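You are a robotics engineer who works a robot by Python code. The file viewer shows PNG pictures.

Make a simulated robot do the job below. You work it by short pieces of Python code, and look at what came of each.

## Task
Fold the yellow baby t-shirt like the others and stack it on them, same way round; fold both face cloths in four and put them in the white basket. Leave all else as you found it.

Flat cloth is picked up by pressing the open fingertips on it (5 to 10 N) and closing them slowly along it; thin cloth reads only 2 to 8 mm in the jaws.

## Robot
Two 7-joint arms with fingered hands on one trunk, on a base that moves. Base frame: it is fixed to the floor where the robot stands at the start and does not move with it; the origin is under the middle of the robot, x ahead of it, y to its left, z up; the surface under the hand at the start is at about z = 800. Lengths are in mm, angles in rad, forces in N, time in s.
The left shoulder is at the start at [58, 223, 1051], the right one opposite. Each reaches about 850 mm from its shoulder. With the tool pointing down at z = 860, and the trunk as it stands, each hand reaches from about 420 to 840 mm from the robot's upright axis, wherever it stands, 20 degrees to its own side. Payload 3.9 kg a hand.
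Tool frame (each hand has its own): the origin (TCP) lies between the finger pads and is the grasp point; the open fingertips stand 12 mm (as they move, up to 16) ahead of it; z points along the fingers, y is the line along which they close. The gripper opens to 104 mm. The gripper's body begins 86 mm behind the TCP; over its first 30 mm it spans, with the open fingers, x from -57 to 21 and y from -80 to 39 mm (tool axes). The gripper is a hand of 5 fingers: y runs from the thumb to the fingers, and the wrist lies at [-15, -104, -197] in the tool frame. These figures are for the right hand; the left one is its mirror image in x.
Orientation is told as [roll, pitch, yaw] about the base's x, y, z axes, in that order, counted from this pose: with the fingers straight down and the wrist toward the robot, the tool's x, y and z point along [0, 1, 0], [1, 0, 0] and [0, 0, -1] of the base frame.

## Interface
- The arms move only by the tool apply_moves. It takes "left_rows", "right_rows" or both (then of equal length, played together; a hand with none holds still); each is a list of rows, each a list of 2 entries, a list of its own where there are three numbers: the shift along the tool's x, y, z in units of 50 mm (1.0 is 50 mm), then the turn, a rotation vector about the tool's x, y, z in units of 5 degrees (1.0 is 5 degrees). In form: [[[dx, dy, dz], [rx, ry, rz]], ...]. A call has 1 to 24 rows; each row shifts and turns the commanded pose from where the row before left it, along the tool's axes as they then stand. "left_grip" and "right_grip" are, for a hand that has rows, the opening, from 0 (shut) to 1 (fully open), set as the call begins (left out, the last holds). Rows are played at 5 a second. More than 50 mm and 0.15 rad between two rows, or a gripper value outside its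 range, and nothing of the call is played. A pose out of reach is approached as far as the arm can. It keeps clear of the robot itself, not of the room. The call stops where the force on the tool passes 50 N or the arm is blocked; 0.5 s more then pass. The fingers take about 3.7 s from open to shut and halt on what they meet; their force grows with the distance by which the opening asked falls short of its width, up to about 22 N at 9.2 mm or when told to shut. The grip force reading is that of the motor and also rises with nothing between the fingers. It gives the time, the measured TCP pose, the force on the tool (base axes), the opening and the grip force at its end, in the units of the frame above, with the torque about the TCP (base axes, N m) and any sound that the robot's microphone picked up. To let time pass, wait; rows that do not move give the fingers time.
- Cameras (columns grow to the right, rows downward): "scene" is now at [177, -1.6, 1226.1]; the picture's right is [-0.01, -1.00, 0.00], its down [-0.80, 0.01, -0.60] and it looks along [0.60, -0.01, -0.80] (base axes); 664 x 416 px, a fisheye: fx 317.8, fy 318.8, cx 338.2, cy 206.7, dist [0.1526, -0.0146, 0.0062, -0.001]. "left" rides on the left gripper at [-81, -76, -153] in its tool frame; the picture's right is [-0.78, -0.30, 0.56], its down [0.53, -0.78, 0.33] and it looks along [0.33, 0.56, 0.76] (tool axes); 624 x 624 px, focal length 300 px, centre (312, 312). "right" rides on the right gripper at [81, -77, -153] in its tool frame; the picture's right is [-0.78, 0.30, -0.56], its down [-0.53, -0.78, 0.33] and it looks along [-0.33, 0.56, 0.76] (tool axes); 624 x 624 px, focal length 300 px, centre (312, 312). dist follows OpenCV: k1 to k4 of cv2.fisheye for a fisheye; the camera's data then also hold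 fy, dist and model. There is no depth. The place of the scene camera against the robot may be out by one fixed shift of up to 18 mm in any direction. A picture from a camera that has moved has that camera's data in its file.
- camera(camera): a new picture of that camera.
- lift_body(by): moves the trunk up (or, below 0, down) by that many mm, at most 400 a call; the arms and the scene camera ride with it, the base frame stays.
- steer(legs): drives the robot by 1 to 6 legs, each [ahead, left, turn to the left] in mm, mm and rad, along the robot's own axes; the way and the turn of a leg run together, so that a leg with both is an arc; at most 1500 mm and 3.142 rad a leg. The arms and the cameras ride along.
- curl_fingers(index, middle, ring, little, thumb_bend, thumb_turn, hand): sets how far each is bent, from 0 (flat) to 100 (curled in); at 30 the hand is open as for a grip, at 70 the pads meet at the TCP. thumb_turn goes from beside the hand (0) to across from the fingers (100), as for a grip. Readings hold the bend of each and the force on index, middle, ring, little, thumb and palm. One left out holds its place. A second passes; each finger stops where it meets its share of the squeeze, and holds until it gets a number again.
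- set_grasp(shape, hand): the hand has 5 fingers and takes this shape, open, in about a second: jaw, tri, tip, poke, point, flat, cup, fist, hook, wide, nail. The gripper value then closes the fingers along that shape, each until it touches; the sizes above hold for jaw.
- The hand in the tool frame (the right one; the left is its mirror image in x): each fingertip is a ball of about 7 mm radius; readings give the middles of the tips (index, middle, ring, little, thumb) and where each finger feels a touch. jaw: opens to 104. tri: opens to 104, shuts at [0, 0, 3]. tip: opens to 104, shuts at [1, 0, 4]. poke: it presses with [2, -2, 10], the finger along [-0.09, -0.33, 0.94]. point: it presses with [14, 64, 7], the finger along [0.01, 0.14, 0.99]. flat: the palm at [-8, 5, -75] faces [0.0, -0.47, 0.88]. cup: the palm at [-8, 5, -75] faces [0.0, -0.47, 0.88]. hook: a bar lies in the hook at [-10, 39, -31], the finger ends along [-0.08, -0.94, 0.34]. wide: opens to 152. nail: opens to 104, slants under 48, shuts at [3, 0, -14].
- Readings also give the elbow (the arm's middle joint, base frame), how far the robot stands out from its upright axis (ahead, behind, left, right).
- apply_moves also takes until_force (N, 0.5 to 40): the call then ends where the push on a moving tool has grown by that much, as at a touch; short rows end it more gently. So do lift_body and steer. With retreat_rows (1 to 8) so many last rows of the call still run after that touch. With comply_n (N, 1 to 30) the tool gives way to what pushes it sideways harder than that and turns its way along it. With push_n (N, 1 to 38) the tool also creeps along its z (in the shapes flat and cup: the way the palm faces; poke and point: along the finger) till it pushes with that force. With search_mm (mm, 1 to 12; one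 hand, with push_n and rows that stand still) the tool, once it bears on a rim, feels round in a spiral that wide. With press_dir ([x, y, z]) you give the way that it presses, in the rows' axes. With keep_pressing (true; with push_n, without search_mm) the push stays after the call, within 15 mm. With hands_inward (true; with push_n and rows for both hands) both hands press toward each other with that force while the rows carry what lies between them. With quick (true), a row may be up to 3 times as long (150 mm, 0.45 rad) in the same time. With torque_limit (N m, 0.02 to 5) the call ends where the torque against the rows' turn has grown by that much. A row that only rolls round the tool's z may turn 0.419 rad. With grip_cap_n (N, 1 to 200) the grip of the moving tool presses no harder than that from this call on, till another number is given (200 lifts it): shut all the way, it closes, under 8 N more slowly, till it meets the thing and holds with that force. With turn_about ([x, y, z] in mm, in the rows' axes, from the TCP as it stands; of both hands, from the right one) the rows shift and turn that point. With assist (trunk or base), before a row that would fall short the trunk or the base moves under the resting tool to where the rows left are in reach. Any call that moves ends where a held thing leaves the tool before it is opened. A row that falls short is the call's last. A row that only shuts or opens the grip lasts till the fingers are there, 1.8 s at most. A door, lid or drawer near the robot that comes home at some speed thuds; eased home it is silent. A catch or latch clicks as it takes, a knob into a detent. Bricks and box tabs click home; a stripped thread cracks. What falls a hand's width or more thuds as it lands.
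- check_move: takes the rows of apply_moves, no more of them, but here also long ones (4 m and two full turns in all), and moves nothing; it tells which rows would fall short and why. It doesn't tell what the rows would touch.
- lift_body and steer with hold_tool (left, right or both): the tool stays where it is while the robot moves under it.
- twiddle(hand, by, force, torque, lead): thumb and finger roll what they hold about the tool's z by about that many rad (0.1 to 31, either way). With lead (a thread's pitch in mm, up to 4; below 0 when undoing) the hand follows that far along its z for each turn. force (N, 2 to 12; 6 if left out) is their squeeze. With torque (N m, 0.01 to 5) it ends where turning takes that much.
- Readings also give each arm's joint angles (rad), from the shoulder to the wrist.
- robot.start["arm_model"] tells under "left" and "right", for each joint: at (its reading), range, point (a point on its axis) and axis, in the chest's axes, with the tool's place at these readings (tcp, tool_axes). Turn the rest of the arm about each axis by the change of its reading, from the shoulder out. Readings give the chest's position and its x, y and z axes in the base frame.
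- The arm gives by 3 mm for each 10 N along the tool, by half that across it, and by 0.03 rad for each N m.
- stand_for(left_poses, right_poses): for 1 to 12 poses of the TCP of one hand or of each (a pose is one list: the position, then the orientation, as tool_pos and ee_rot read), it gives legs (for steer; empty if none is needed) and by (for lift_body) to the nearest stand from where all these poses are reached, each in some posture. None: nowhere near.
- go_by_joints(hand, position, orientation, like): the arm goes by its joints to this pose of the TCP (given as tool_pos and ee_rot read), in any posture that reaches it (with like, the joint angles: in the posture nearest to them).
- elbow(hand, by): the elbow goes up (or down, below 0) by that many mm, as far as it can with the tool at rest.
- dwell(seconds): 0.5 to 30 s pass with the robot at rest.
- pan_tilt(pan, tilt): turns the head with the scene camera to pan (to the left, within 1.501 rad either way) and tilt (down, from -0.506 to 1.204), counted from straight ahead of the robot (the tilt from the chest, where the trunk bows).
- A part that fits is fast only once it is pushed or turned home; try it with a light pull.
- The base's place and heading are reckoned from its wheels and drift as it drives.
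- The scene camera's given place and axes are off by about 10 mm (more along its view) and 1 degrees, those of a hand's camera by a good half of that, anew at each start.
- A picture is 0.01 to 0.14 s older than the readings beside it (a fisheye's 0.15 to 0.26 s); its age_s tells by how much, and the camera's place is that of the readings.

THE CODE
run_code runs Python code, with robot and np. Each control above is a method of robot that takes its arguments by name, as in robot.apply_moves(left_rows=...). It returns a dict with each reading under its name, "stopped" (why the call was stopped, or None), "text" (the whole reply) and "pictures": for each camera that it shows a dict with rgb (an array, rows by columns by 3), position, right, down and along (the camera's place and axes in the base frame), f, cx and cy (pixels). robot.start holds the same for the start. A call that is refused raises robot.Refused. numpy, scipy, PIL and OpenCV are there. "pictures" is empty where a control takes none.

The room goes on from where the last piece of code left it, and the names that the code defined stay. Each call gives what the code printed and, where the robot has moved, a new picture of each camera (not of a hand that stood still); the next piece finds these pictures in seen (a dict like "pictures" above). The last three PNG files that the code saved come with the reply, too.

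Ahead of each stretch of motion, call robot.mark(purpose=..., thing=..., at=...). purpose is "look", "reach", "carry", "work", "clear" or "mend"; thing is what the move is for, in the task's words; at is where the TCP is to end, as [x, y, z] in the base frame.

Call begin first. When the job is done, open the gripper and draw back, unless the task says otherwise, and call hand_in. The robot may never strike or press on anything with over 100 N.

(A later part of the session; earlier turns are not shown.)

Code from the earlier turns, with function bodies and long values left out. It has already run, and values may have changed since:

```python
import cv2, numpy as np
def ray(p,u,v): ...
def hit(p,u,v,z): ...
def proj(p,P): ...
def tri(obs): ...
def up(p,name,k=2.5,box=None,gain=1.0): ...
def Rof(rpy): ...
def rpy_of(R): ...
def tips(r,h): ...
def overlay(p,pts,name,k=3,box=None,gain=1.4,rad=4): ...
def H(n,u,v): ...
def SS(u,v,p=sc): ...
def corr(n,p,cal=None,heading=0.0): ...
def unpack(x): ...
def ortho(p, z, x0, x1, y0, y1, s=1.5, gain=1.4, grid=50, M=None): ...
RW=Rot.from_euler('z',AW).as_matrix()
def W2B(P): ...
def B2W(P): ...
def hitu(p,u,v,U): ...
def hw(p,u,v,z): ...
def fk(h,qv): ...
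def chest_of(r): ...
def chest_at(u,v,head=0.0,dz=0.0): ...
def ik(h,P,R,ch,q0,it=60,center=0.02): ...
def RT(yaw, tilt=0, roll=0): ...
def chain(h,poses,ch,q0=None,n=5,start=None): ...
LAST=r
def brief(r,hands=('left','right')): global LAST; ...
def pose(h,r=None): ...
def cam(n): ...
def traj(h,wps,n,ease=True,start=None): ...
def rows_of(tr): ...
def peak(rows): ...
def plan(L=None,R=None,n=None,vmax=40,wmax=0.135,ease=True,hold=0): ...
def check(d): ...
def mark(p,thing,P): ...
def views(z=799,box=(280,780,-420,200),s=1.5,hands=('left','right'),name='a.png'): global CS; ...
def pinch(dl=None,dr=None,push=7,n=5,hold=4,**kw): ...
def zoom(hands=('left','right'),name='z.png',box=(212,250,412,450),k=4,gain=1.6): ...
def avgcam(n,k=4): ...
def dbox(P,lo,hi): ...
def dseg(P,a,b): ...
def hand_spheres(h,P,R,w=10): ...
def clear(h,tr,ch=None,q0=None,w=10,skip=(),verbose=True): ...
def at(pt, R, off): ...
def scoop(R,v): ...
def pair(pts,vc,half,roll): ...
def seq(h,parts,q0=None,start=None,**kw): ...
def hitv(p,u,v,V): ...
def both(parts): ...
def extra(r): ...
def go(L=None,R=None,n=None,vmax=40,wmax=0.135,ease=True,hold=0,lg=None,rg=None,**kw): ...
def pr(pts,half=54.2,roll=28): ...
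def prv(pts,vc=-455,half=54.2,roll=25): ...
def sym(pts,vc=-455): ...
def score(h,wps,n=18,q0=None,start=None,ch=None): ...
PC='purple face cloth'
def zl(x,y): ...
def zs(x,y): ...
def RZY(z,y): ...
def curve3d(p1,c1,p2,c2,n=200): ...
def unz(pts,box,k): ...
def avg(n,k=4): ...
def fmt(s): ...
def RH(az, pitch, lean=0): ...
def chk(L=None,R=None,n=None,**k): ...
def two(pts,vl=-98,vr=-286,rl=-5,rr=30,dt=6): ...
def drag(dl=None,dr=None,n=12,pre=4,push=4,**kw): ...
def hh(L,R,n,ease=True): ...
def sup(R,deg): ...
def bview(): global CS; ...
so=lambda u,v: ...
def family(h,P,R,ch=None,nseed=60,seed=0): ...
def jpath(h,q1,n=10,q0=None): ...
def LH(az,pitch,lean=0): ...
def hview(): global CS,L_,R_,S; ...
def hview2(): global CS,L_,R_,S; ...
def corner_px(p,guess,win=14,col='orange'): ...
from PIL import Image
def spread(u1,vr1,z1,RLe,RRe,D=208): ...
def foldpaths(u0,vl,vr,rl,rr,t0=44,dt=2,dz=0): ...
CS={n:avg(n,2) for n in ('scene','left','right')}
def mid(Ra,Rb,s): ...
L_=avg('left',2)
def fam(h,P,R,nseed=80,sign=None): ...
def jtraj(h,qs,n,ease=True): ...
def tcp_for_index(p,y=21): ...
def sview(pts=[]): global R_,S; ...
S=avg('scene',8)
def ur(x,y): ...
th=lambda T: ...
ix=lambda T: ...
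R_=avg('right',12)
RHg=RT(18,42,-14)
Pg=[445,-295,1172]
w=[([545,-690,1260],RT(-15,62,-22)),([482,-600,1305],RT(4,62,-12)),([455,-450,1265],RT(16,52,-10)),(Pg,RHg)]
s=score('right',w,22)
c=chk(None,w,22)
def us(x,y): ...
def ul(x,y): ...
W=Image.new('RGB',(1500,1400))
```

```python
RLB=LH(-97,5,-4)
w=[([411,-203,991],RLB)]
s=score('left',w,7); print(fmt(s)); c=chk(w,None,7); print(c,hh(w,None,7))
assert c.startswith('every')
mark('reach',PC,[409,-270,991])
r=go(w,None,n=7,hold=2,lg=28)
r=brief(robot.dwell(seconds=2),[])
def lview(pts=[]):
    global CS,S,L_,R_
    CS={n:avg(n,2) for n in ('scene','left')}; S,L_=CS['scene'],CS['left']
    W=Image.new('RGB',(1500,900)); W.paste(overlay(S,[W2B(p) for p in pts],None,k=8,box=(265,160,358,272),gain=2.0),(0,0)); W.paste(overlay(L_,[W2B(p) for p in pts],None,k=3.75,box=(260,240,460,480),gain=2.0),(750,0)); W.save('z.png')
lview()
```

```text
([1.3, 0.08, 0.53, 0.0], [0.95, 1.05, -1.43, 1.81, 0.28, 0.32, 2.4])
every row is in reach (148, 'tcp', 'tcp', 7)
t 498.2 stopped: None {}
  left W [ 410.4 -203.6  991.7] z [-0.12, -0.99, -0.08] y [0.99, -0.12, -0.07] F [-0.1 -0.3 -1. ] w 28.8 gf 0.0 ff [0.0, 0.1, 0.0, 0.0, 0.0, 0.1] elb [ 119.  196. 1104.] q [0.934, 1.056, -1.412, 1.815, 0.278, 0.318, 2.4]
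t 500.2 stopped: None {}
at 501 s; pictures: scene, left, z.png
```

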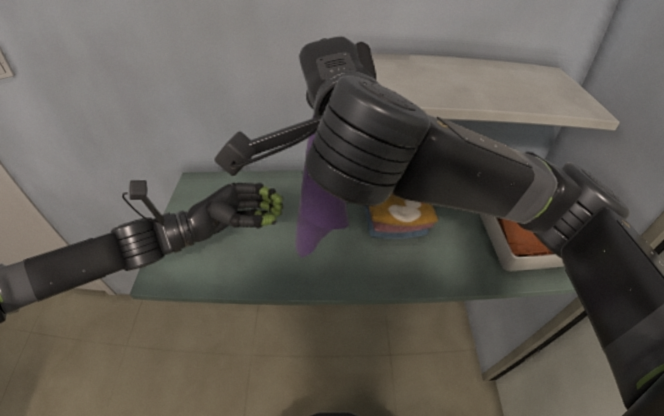

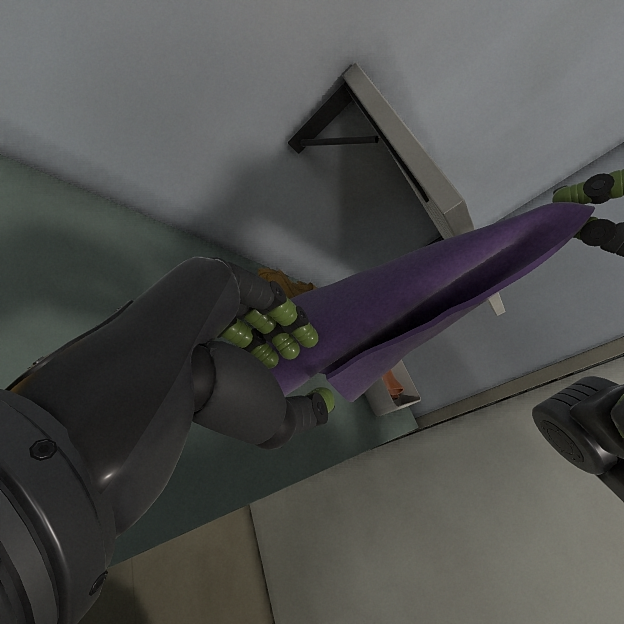

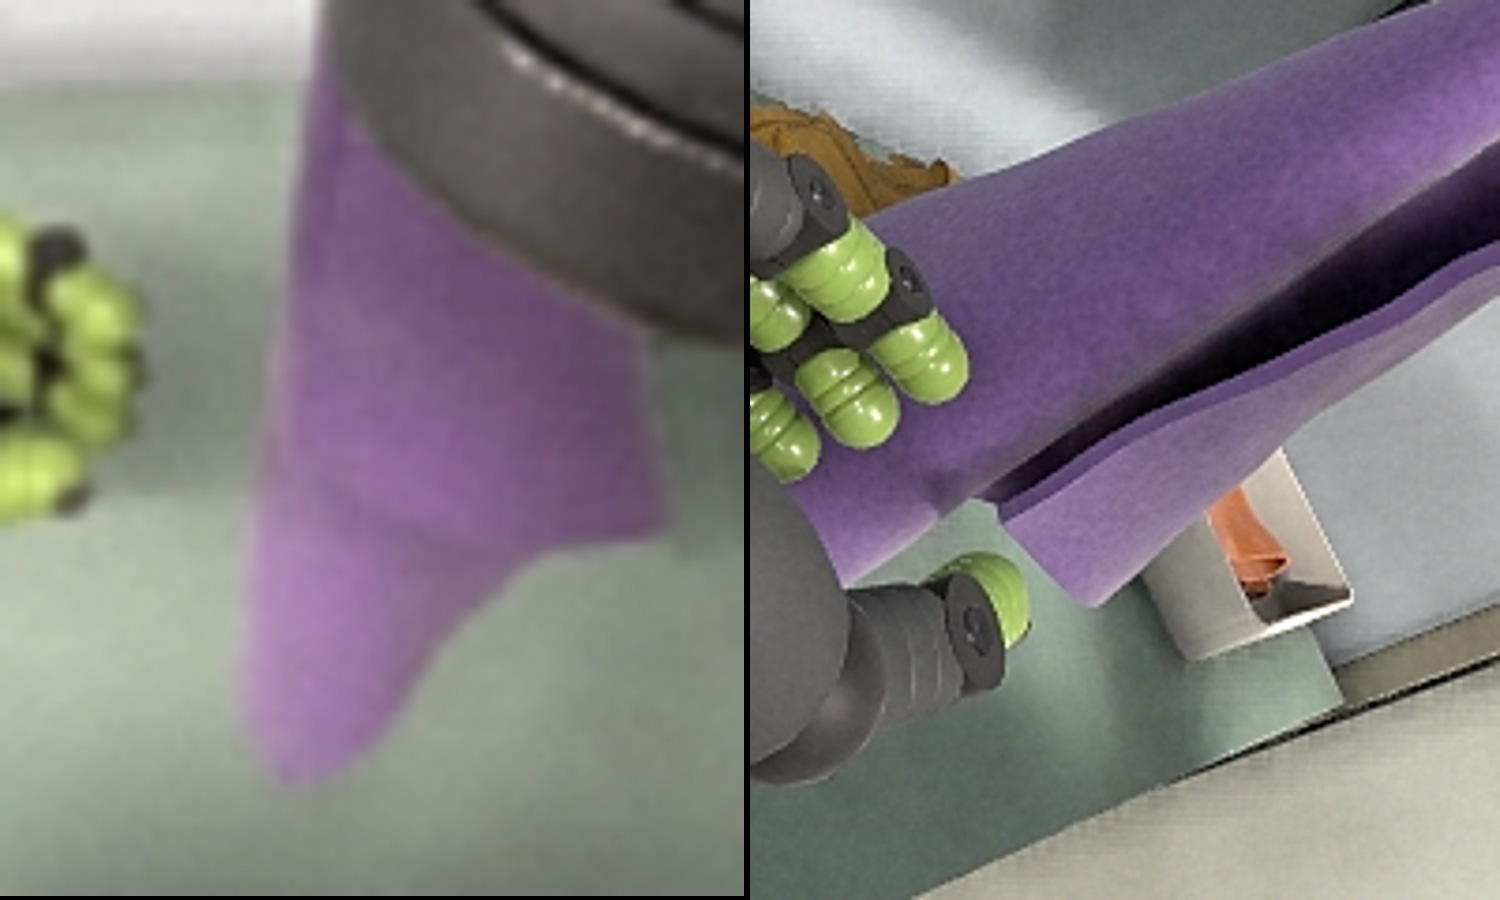

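```python
import time
def us(x,y): return (265+x/8-.5,160+y/8-.5)
def ul(x,y): return (260+(x-750)/3.75-.5,240+y/3.75-.5)
X,e=tri([(S,*us(292,465)),(L_,*ul(1002,518))]); print('B',B2W(X),e)
X,e=tri([(S,*us(455,545)),(L_,*ul(1095,605))]); print('turn',B2W(X),e)
def hitv(p,u,v,V):
    o=B2W(p['position']); w=B2W(ray(p,u,v)); return o+w*(V-o[1])/w[1]
for nm,p in [('edge',(1060,475)),('edge',(1130,425)),('edge',(1250,375)),('cone',(1000,480)),('cone',(1080,425)),('cone',(1200,345))]: print(nm,hitv(L_,*ul(*p),-252),hitv(L_,*ul(*p),-268))
W=Image.new('RGB',(1500,1000))
for i in range(6):
    p=cam('left'); W.paste(overlay(p,[W2B([412,-250,974])],None,k=5,box=(290,320,390,420),gain=2.0),(500*(i%3),500*(i//3))); time.sleep(.12)
W.save('a.png')
```

```text
B [ 410.6 -247.5  975. ] [1.7093888412658116, 1.7093888412660558]
turn [ 392.6 -282.4  969.8] [1.4672719685401587, 1.4672719685401716]
edge [ 415.2 -252.   989.9] [ 419.6 -268.   981.9]
edge [ 417.4 -252.  1008.4] [ 422.  -268.  1001.8]
edge [ 414.8 -252.  1034.6] [ 419.2 -268.  1030. ]
cone [ 420.3 -252.   976.3] [ 425.2 -268.   967.2]
cone [ 422.3 -252.   998.4] [ 427.3 -268.   991. ]
cone [ 424.6 -252.  1028.4] [ 429.8 -268.  1023.4]
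at 501 s; pictures: a.png
```

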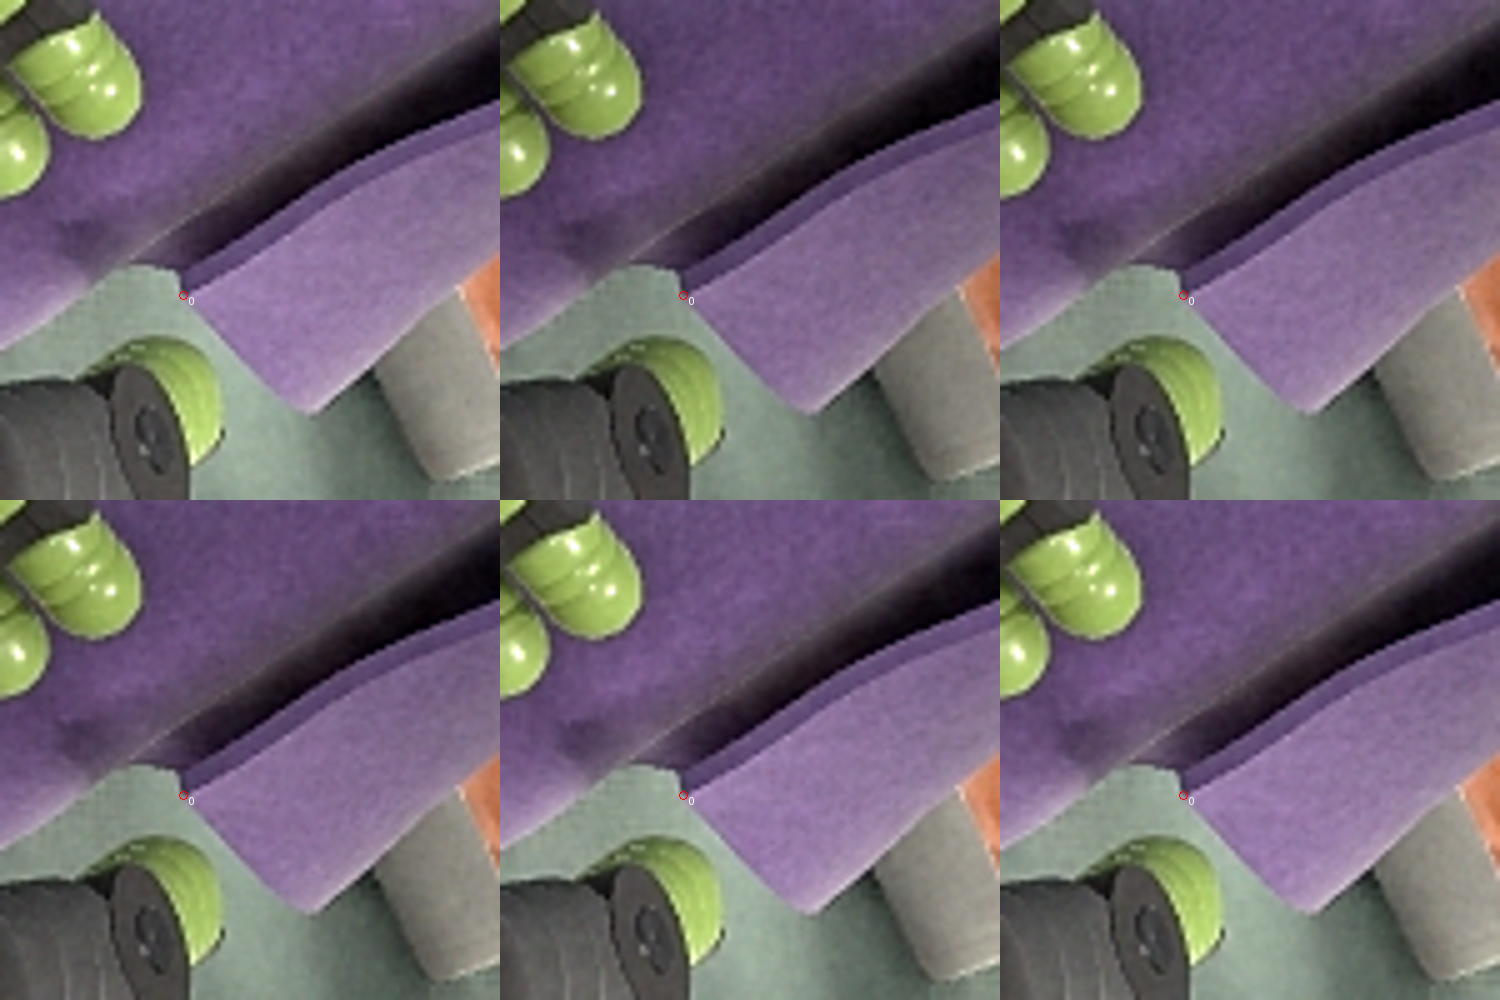

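```python
for az,p in ((-86,5),(-90,5),(-88,-5),(-88,15)):
    RLB=LH(az,p,-4); Rw=RW.T@RLB
    ti=lambda q:np.array(q,float)-Rw@np.array([0,21,3.8])
    w=[(ti([429,-238,992]),RLB),(ti([426,-254,992]),RLB),(ti([419,-273,992]),RLB)]
    s=score('left',w,8); print(az,p,fmt(s),w[-1][0])
    w2=[([400,-200,1020],mid(RLB,RT(0,50,-25),.4)),([388,-15,1062],RT(0,50,-25))]
    print('    ',fmt(score('left',w2,16,q0=s[4],start=(w[-1][0],RLB))))
```

```text
-86 5 ([2.3, 0.13, 0.49, 0.0], [0.48, 0.84, -0.93, 2.02, 0.3, -0.17, 2.14]) [ 397.8 -270.8  993.8]
     ([5.4, 0.27, 0.18, 0.0], [-0.69, 1.28, 0.38, 2.31, -0.74, -0.28, 2.2])
-90 5 ([1.7, 0.1, 0.53, 0.0], [0.62, 0.89, -1.07, 1.98, 0.32, -0.06, 2.19]) [ 398.1 -269.3  993.8]
     ([6.4, 0.46, 0.18, 0.2], [-0.75, 1.32, 0.41, 2.31, -0.83, -0.31, 2.31])
-88 -5 ([2.3, 0.11, 0.59, 0.0], [0.42, 0.79, -0.9, 1.92, 0.44, 0.06, 2.03]) [ 397.9 -269.8  993.1]
     ([4.6, 0.17, 0.19, 0.0], [-0.56, 1.16, 0.33, 2.31, -0.31, -0.21, 1.7])
-88 15 ([1.5, 0.12, 0.44, 0.0], [0.81, 0.94, -1.24, 2.07, 0.21, -0.28, 2.33]) [ 397.9 -270.4  994.4]
     ([4.0, 0.18, 0.17, 0.0], [0.49, 1.67, -1.01, 2.31, -1.11, -0.58, 2.74])
at 501 s; pictures: none, as the robot has not moved
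```

```python
RLB=LH(-88,12,-4); Rw=RW.T@RLB
w=[(ti([429,-238,993]),RLB),(ti([426,-254,992]),RLB),(ti([419,-273,992]),RLB)]
c=chk(w,None,8); print(c,hh(w,None,8)); assert c.startswith('every')
r=go(w,None,n=8,hold=2)
lview([pose('left')[0]])
```

```text
every row is in reach (88, 'cam', 'cam', 8)
t 503.0 stopped: None {}
  left W [ 398.5 -270.3  994.1] z [0.04, -0.98, -0.21] y [1.0, 0.05, -0.07] F [ 0.   0.  -0.5] w 28.8 gf 0.0 ff [0.0, 0.0, 0.0, 0.0, 0.0, 0.0] elb [ 116.  169. 1051.] q [0.705, 0.92, -1.138, 2.061, 0.232, -0.239, 2.269]
at 503 s; pictures: scene, left, z.png
```

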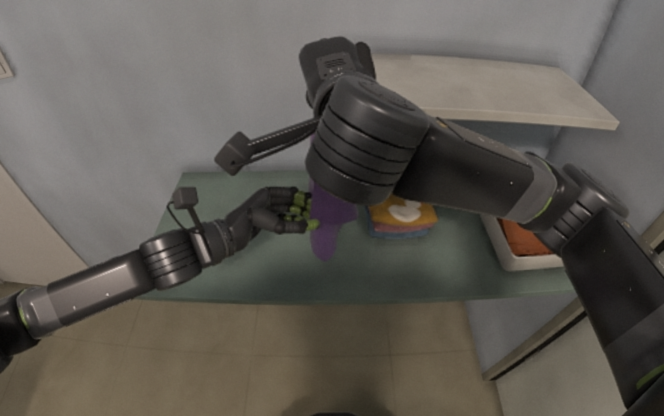

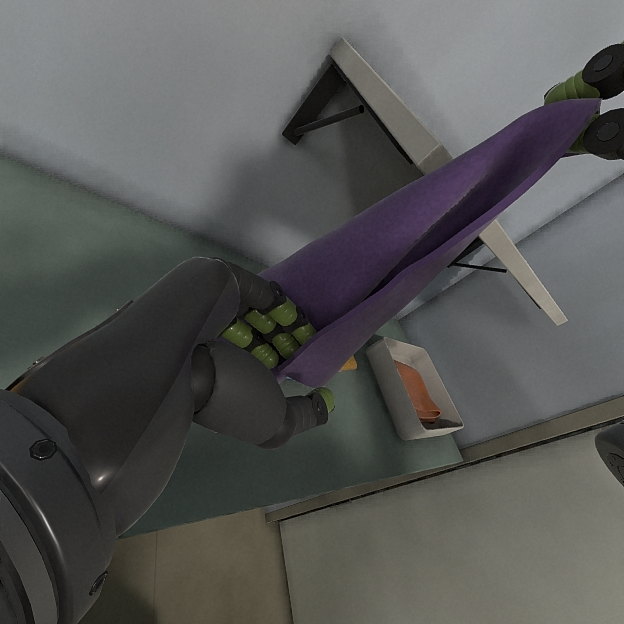

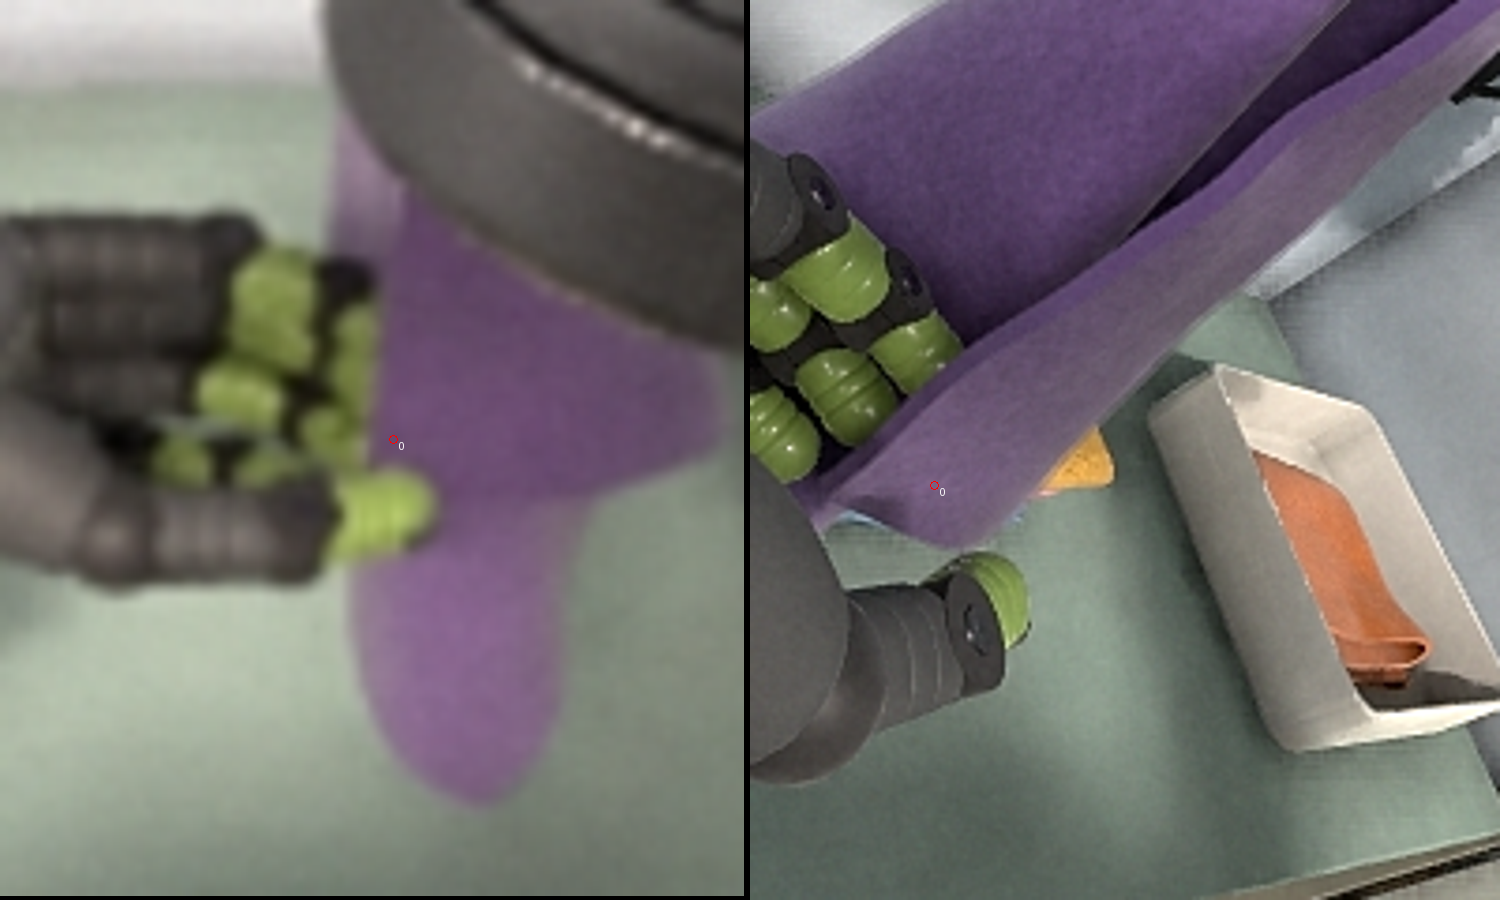

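```python
PL=pose('left')[0]
r=go([(PL+[-7,-3,0],RLB),(PL+[-14,-10,0],RLB)],None,n=4,hold=3)
lview([pose('left')[0]])
```

```text
t 506.6 stopped: None {}
  left W [ 384.4 -280.7  994.1] z [0.03, -0.98, -0.21] y [1.0, 0.05, -0.07] F [-0.1  0.  -0.8] w 28.8 gf 0.1 ff [0.0, 0.1, 0.1, 0.0, 0.0, 0.1] elb [ 113.  166. 1043.] q [0.667, 0.904, -1.117, 2.1, 0.209, -0.276, 2.264]
at 507 s; pictures: scene, left, z.png
```

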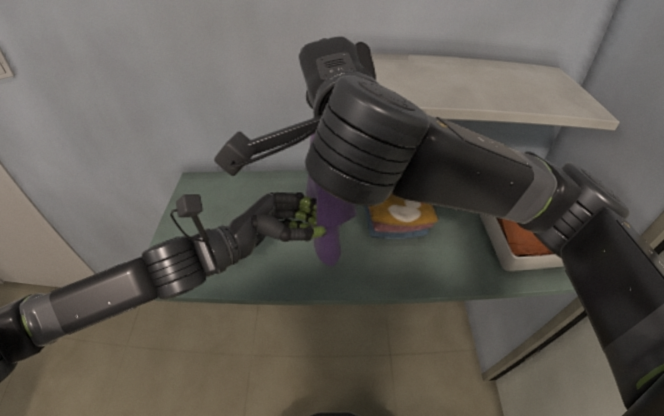

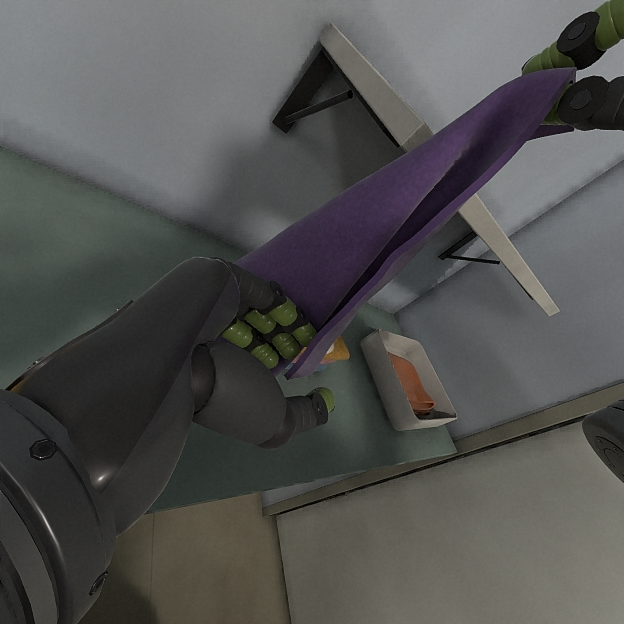

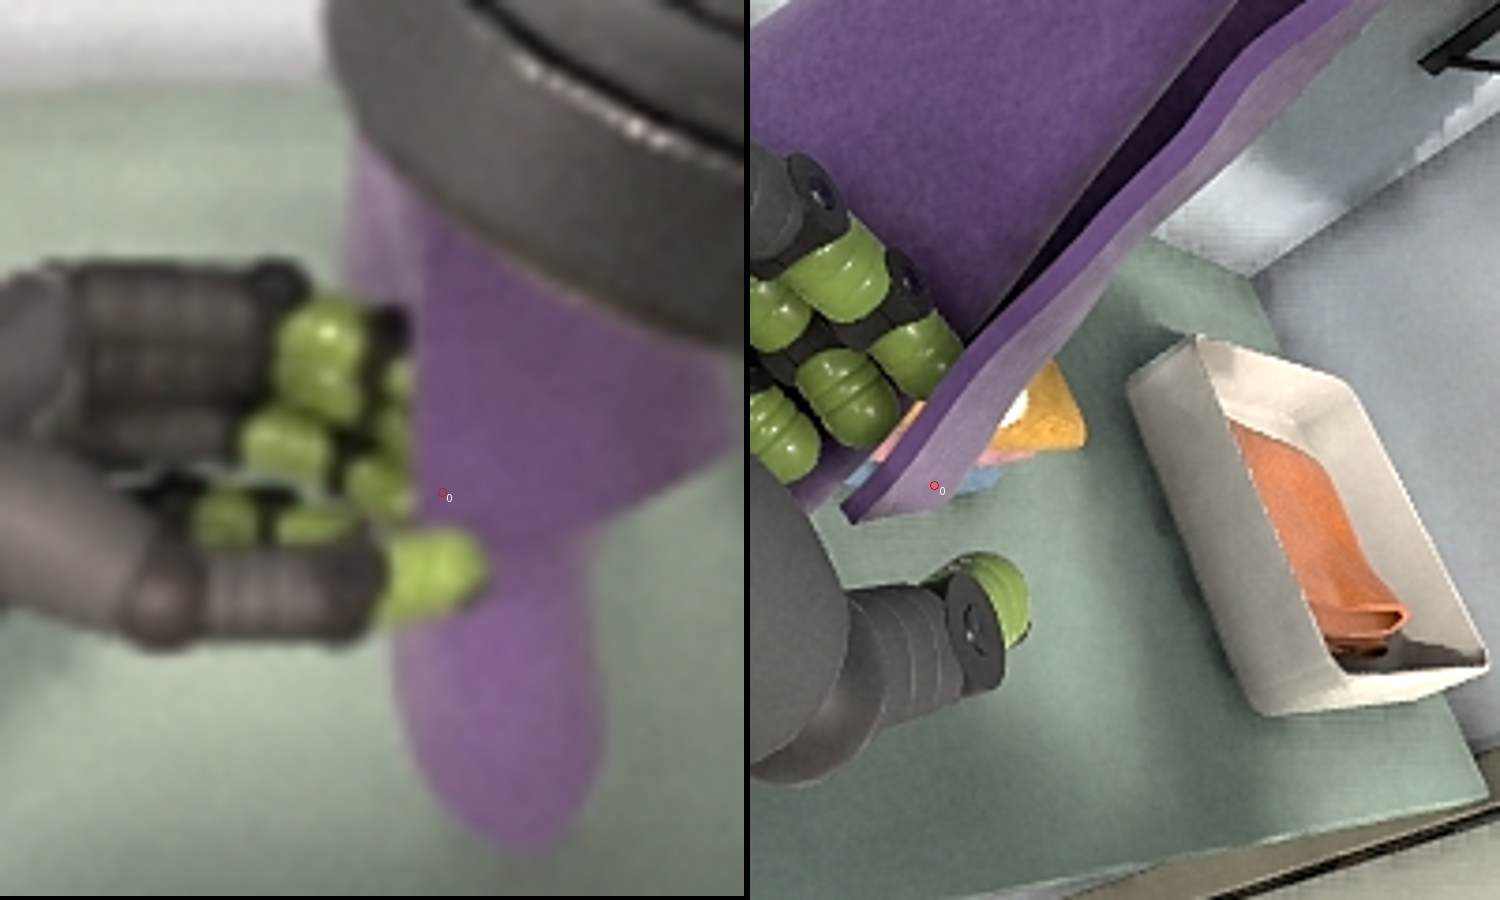

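```python
lview([pose('left')[0]])
P,R=pose('left'); Rw=RW.T@R
R_=avg('right',6)
tips=[P+Rw@np.array(t) for t in LAST['left_fingertips']]; print(LAST['left_fingertips'])
W=Image.new('RGB',(1500,900)); W.paste(overlay(S,[W2B(t) for t in tips],None,k=12,box=(290,180,352,255),gain=2.0),(0,0)); W.paste(overlay(R_,[W2B(t) for t in tips],None,k=3.75,box=(0,384,200,624),gain=2.4),(750,0)); W.save('a.png')
cs=[us(*p) for p in [(424,250),(420,330),(416,420),(414,500)]]
cl=[ul(*p) for p in [(850,515),(900,455),(960,375),(1050,275),(1150,180),(1230,80)]]
curve3d(S,cs,L_,cl)
print(np.round(tips))
```

```text
[[-5.9, 21.0, 4.2], [11.5, 21.9, 3.9], [28.4, 21.9, 0.3], [43.1, 23.1, -11.9], [0.3, -21.8, 3.3]]
[318. 191.] [(0.66, [404.0, -278.0, 1042.0], np.float64(0.0))]
[317. 201.] [(0.46, [400.0, -277.0, 1024.0], np.float64(0.0))]
[316. 212.] [(0.26, [394.0, -276.0, 1005.0], np.float64(0.0))]
[316. 222.] [(0.08, [388.0, -275.0, 988.0], np.float64(0.0))]
[[ 406. -285.  998.]
 [ 405. -281.  981.]
 [ 404. -274.  965.]
 [ 404. -259.  953.]
 [ 363. -285.  995.]]
at 508 s; pictures: z.png, a.png
```

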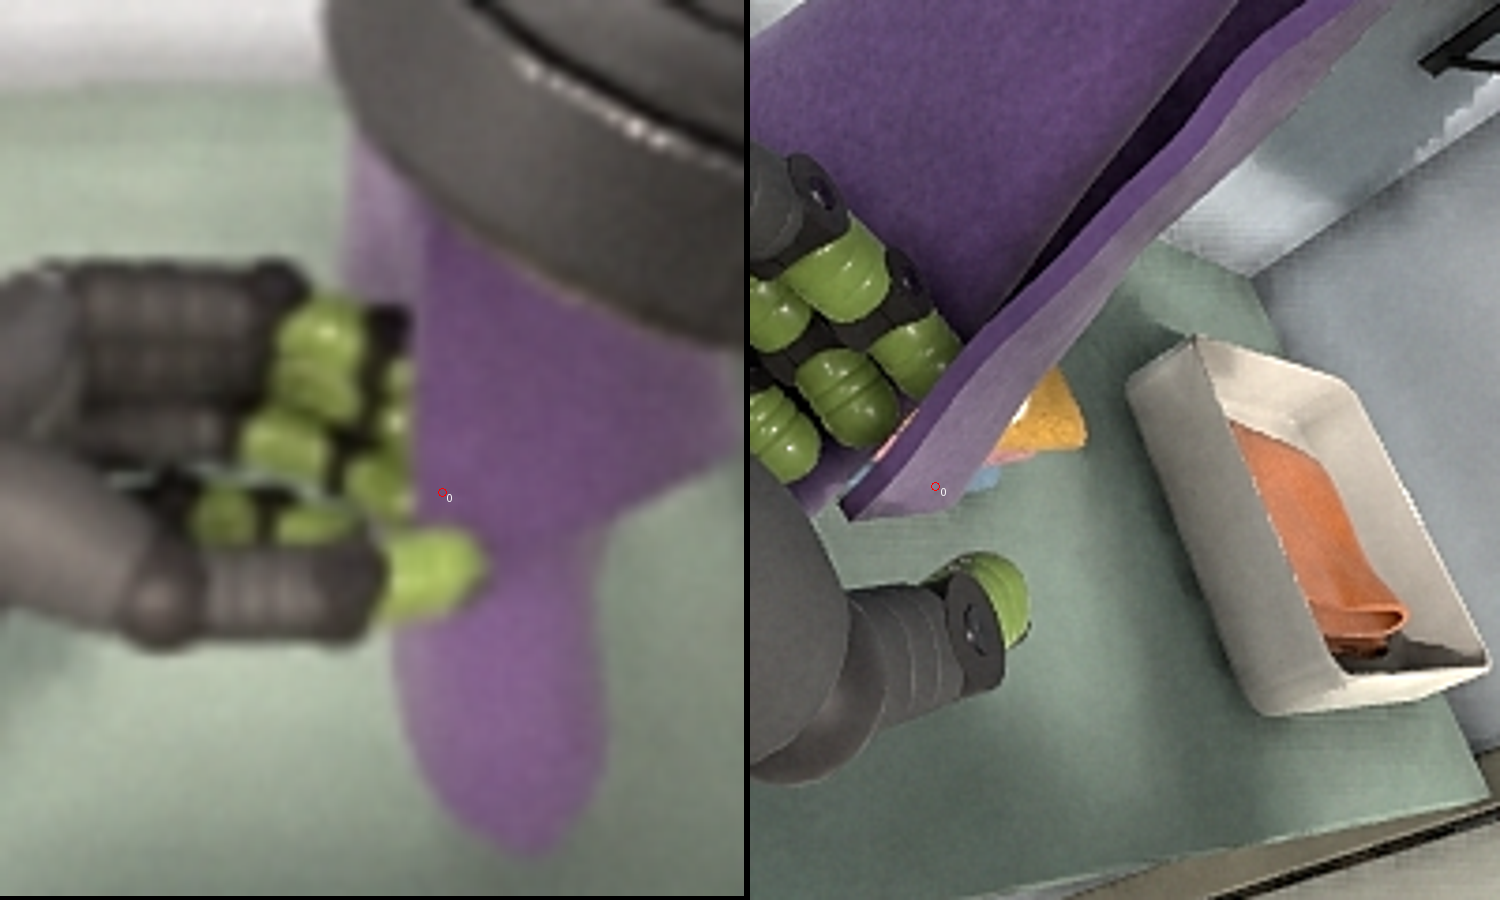

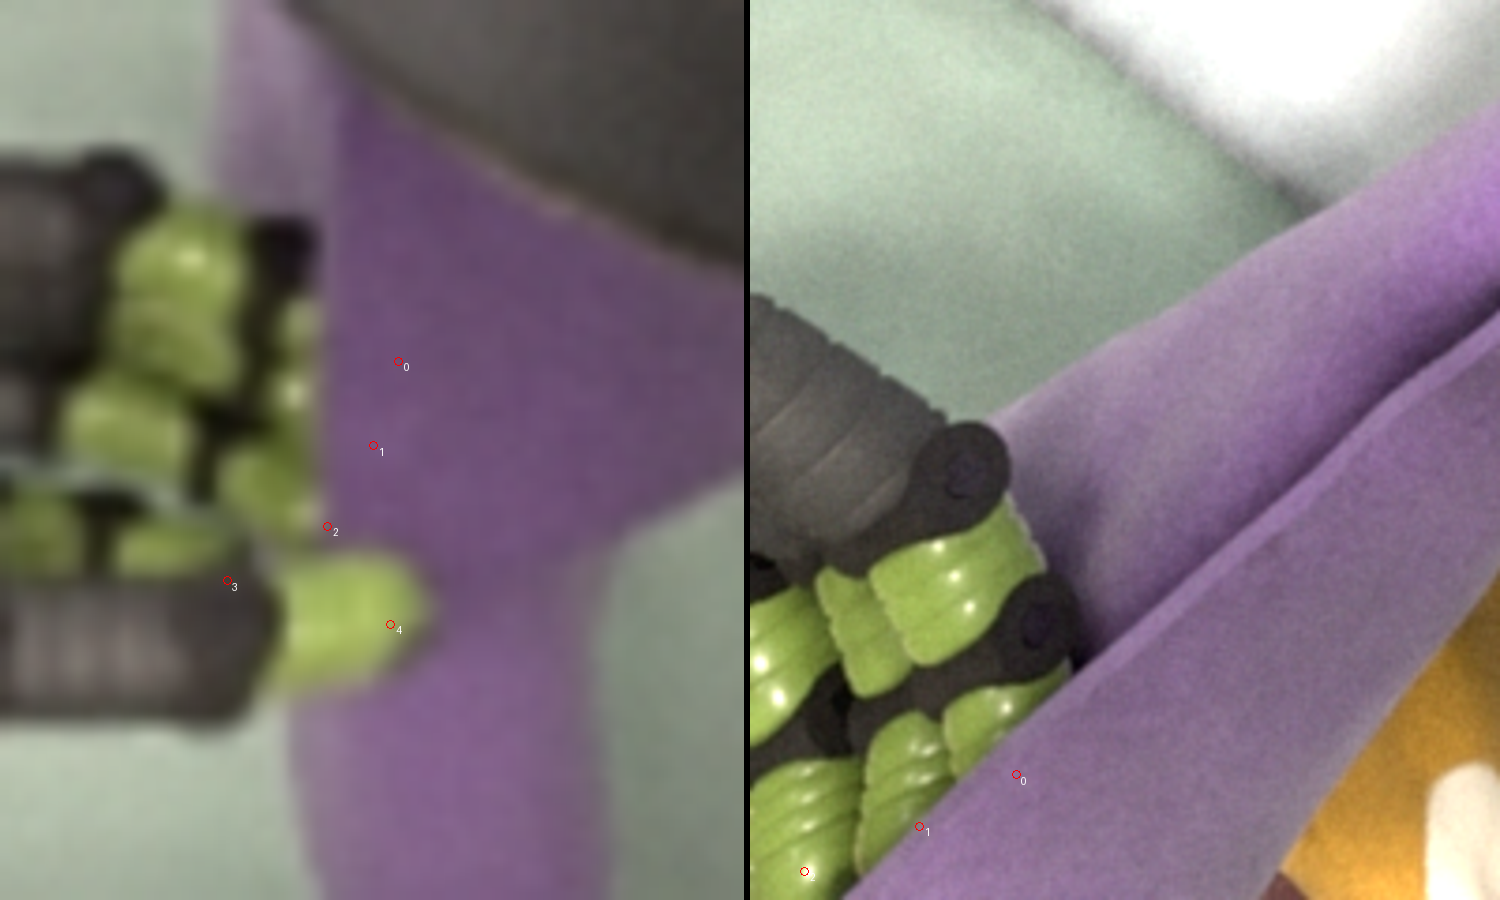

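```python
PL=pose('left')[0]
r=go([(PL+[-24,4,2],RLB)],None,n=4,hold=4)
def tview():
    global S,L_,R_
    P,R=pose('left'); Rw=RW.T@R; tips=[W2B(P+Rw@np.array(t)) for t in LAST['left_fingertips']]
    S=avg('scene',2); L_=cam('left'); R_=avg('right',2)
    W=Image.new('RGB',(1500,1300)); W.paste(overlay(S,tips,None,k=8,box=(265,170,358,270),gain=2.0),(0,0)); W.paste(overlay(L_,[],None,k=3.75,box=(260,240,460,453),gain=2.0),(750,0)); W.paste(overlay(R_,tips,None,k=3,box=(0,458,250,624),gain=2.4),(0,800)); W.save('z.png')
tview()
```

```text
t 509.3 stopped: None {}
  left W [ 360.4 -276.5  996.7] z [0.03, -0.98, -0.21] y [1.0, 0.05, -0.07] F [ 0.3 -0.1 -0.5] w 28.8 gf 0.1 ff [0.1, 0.0, 0.0, 0.0, 0.0, 0.0] elb [  94.  174. 1040.] q [0.583, 0.939, -1.065, 2.182, 0.173, -0.304, 2.269]
at 510 s; pictures: scene, left, z.png
```

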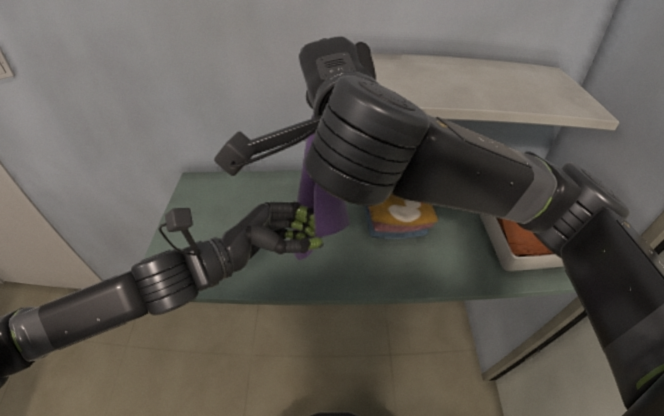

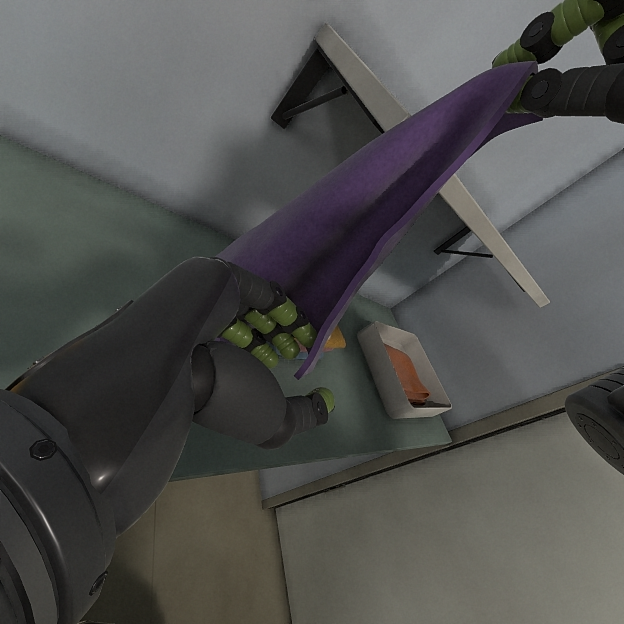

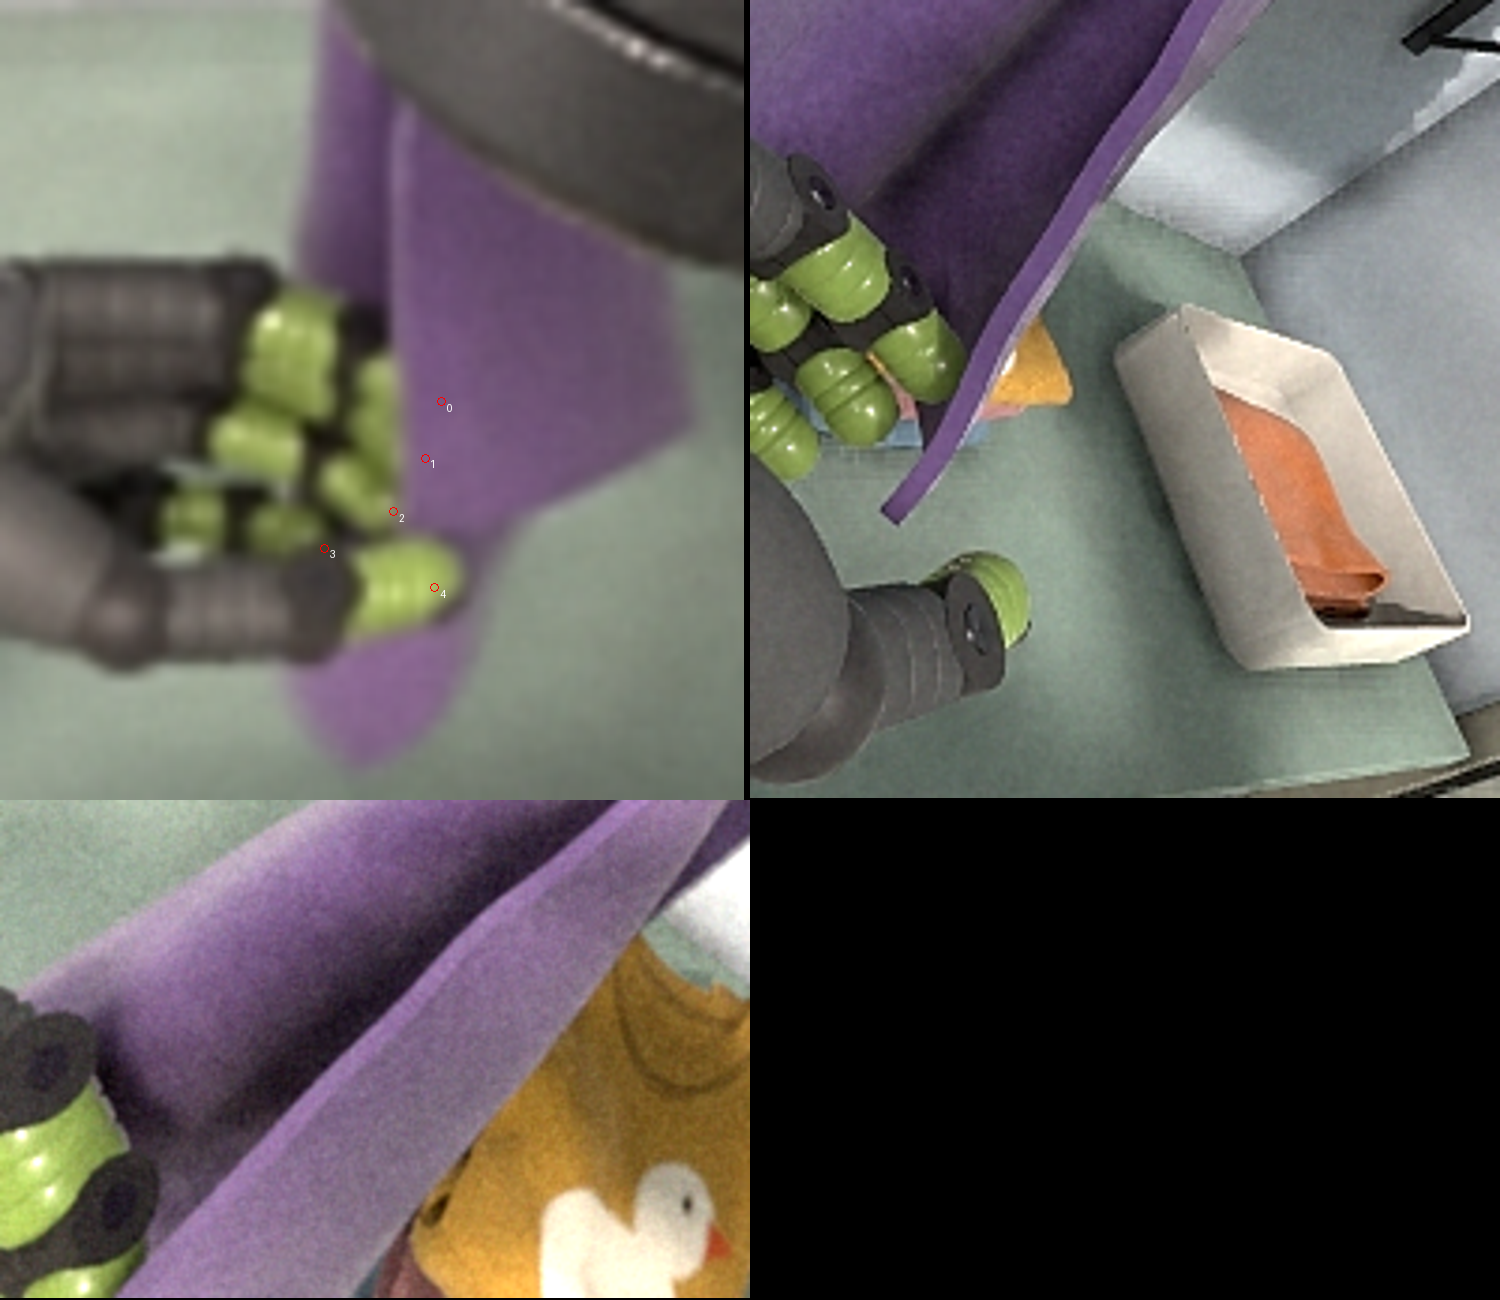

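```python
PL=pose('left')[0]
r=go([(PL+[25,-3,-2],RLB)],None,n=2,ease=False,hold=5)
tview()
```

```text
t 514.7 stopped: None {}
  left W [ 385.4 -279.7  994.4] z [0.04, -0.98, -0.21] y [1.0, 0.05, -0.08] F [-0.4 -0.4 -0.4] w 28.8 gf 0.0 ff [0.1, 0.1, 0.0, 0.0, 0.0, 0.1] elb [ 112.  166. 1042.] q [0.658, 0.902, -1.103, 2.103, 0.23, -0.29, 2.25]
at 515 s; pictures: scene, left, z.png
```

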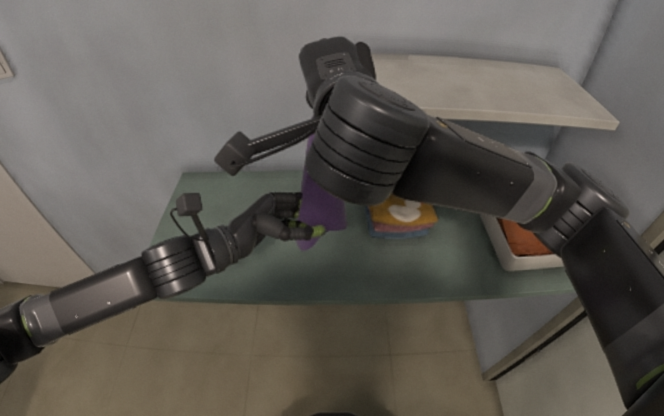

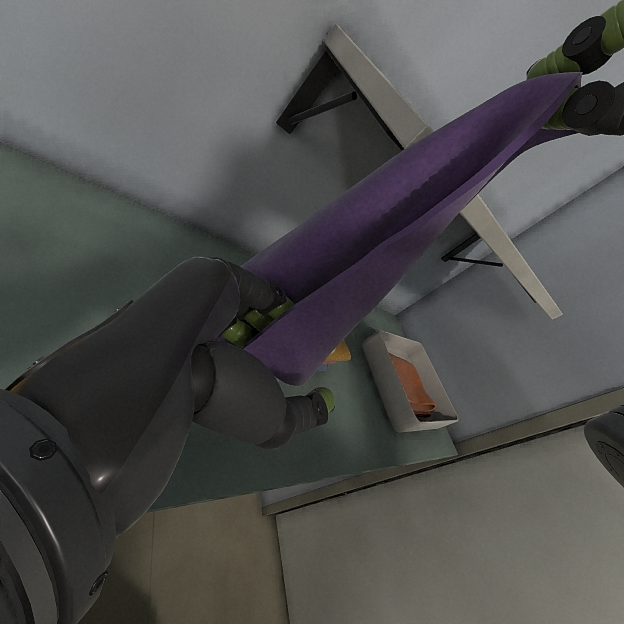

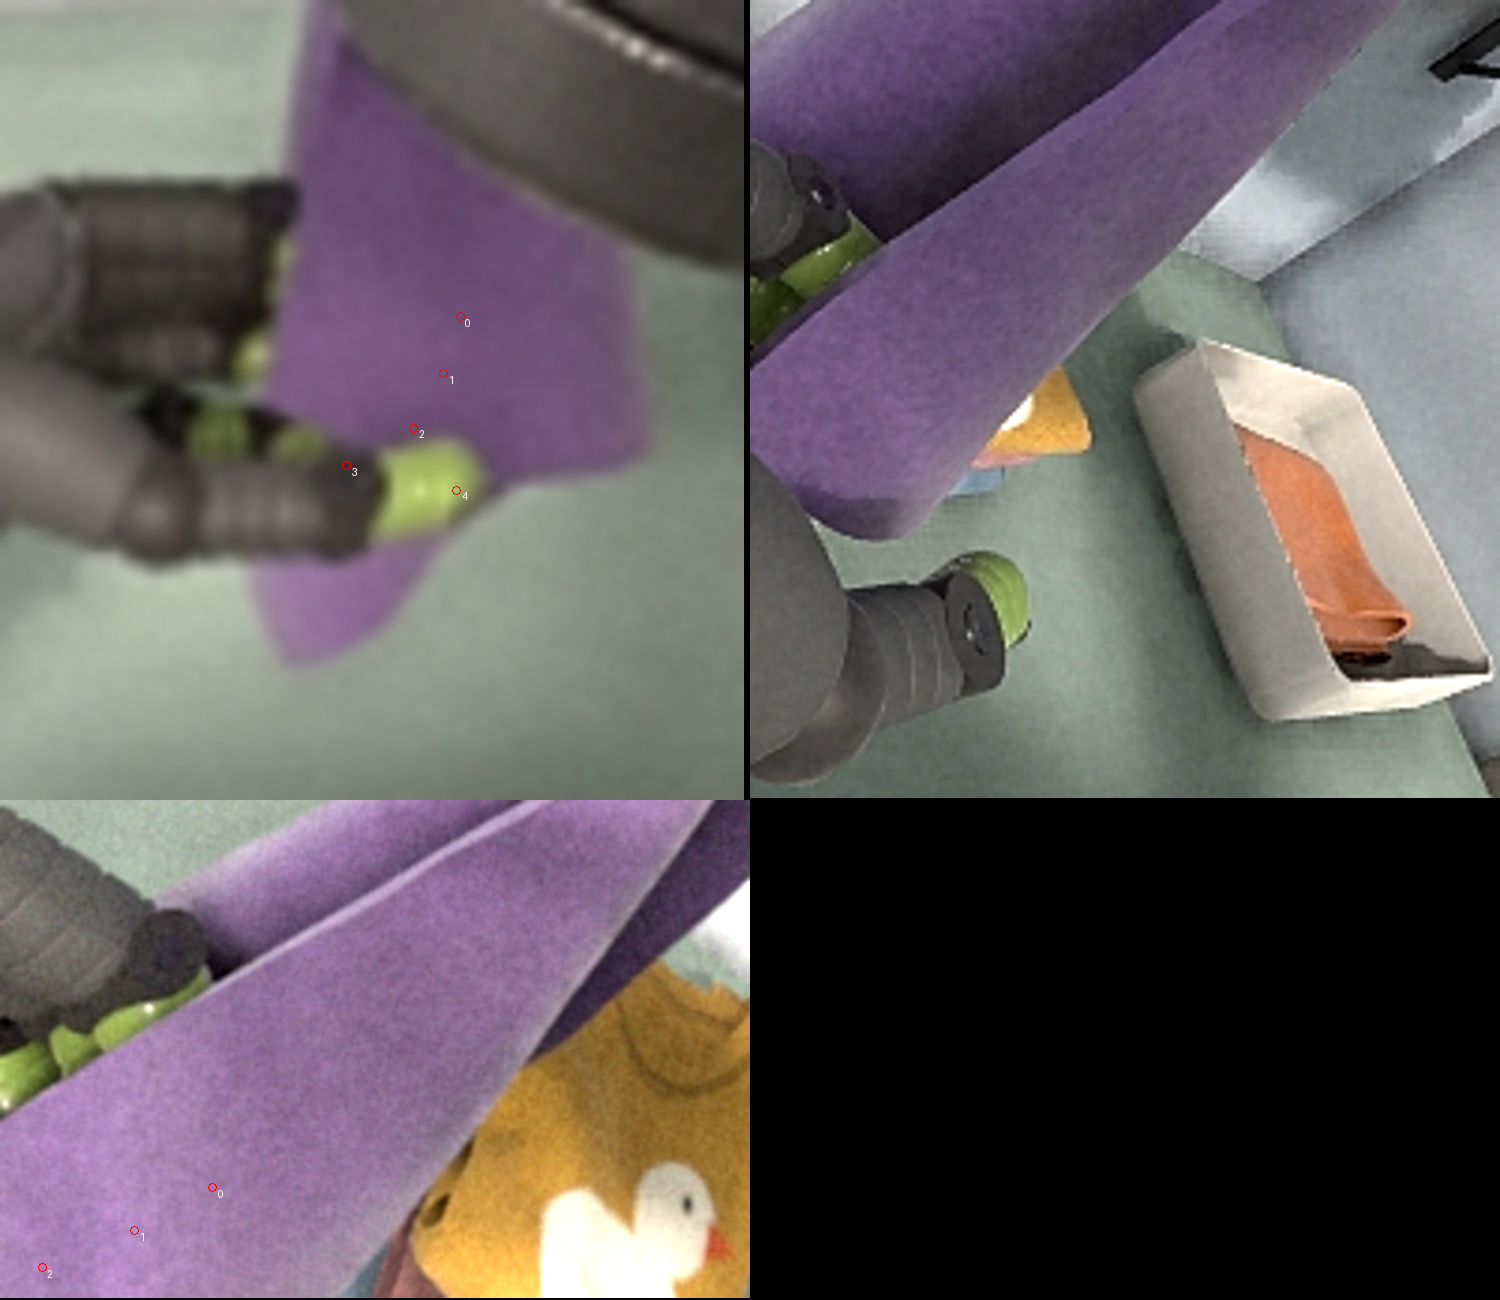

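```python
PL=pose('left')[0]
r=go([(PL+[8,14,-1],RLB)],None,n=2,ease=False,hold=6,lg=0)
tview()
print(np.linalg.norm(pose('left')[0]-pose('right')[0]))
```

```text
t 518.8 stopped: None {}
  left W [ 394.  -265.6  993.2] z [0.04, -0.98, -0.21] y [1.0, 0.05, -0.07] F [-0.2 -0.3 -0.5] w 0.0 gf 22.2 ff [0.0, 0.0, 0.0, 0.1, 0.0, 0.1] elb [ 110.  173. 1050.] q [0.675, 0.935, -1.114, 2.072, 0.255, -0.23, 2.241]
190.4767702372128
at 519 s; pictures: scene, left, z.png
```

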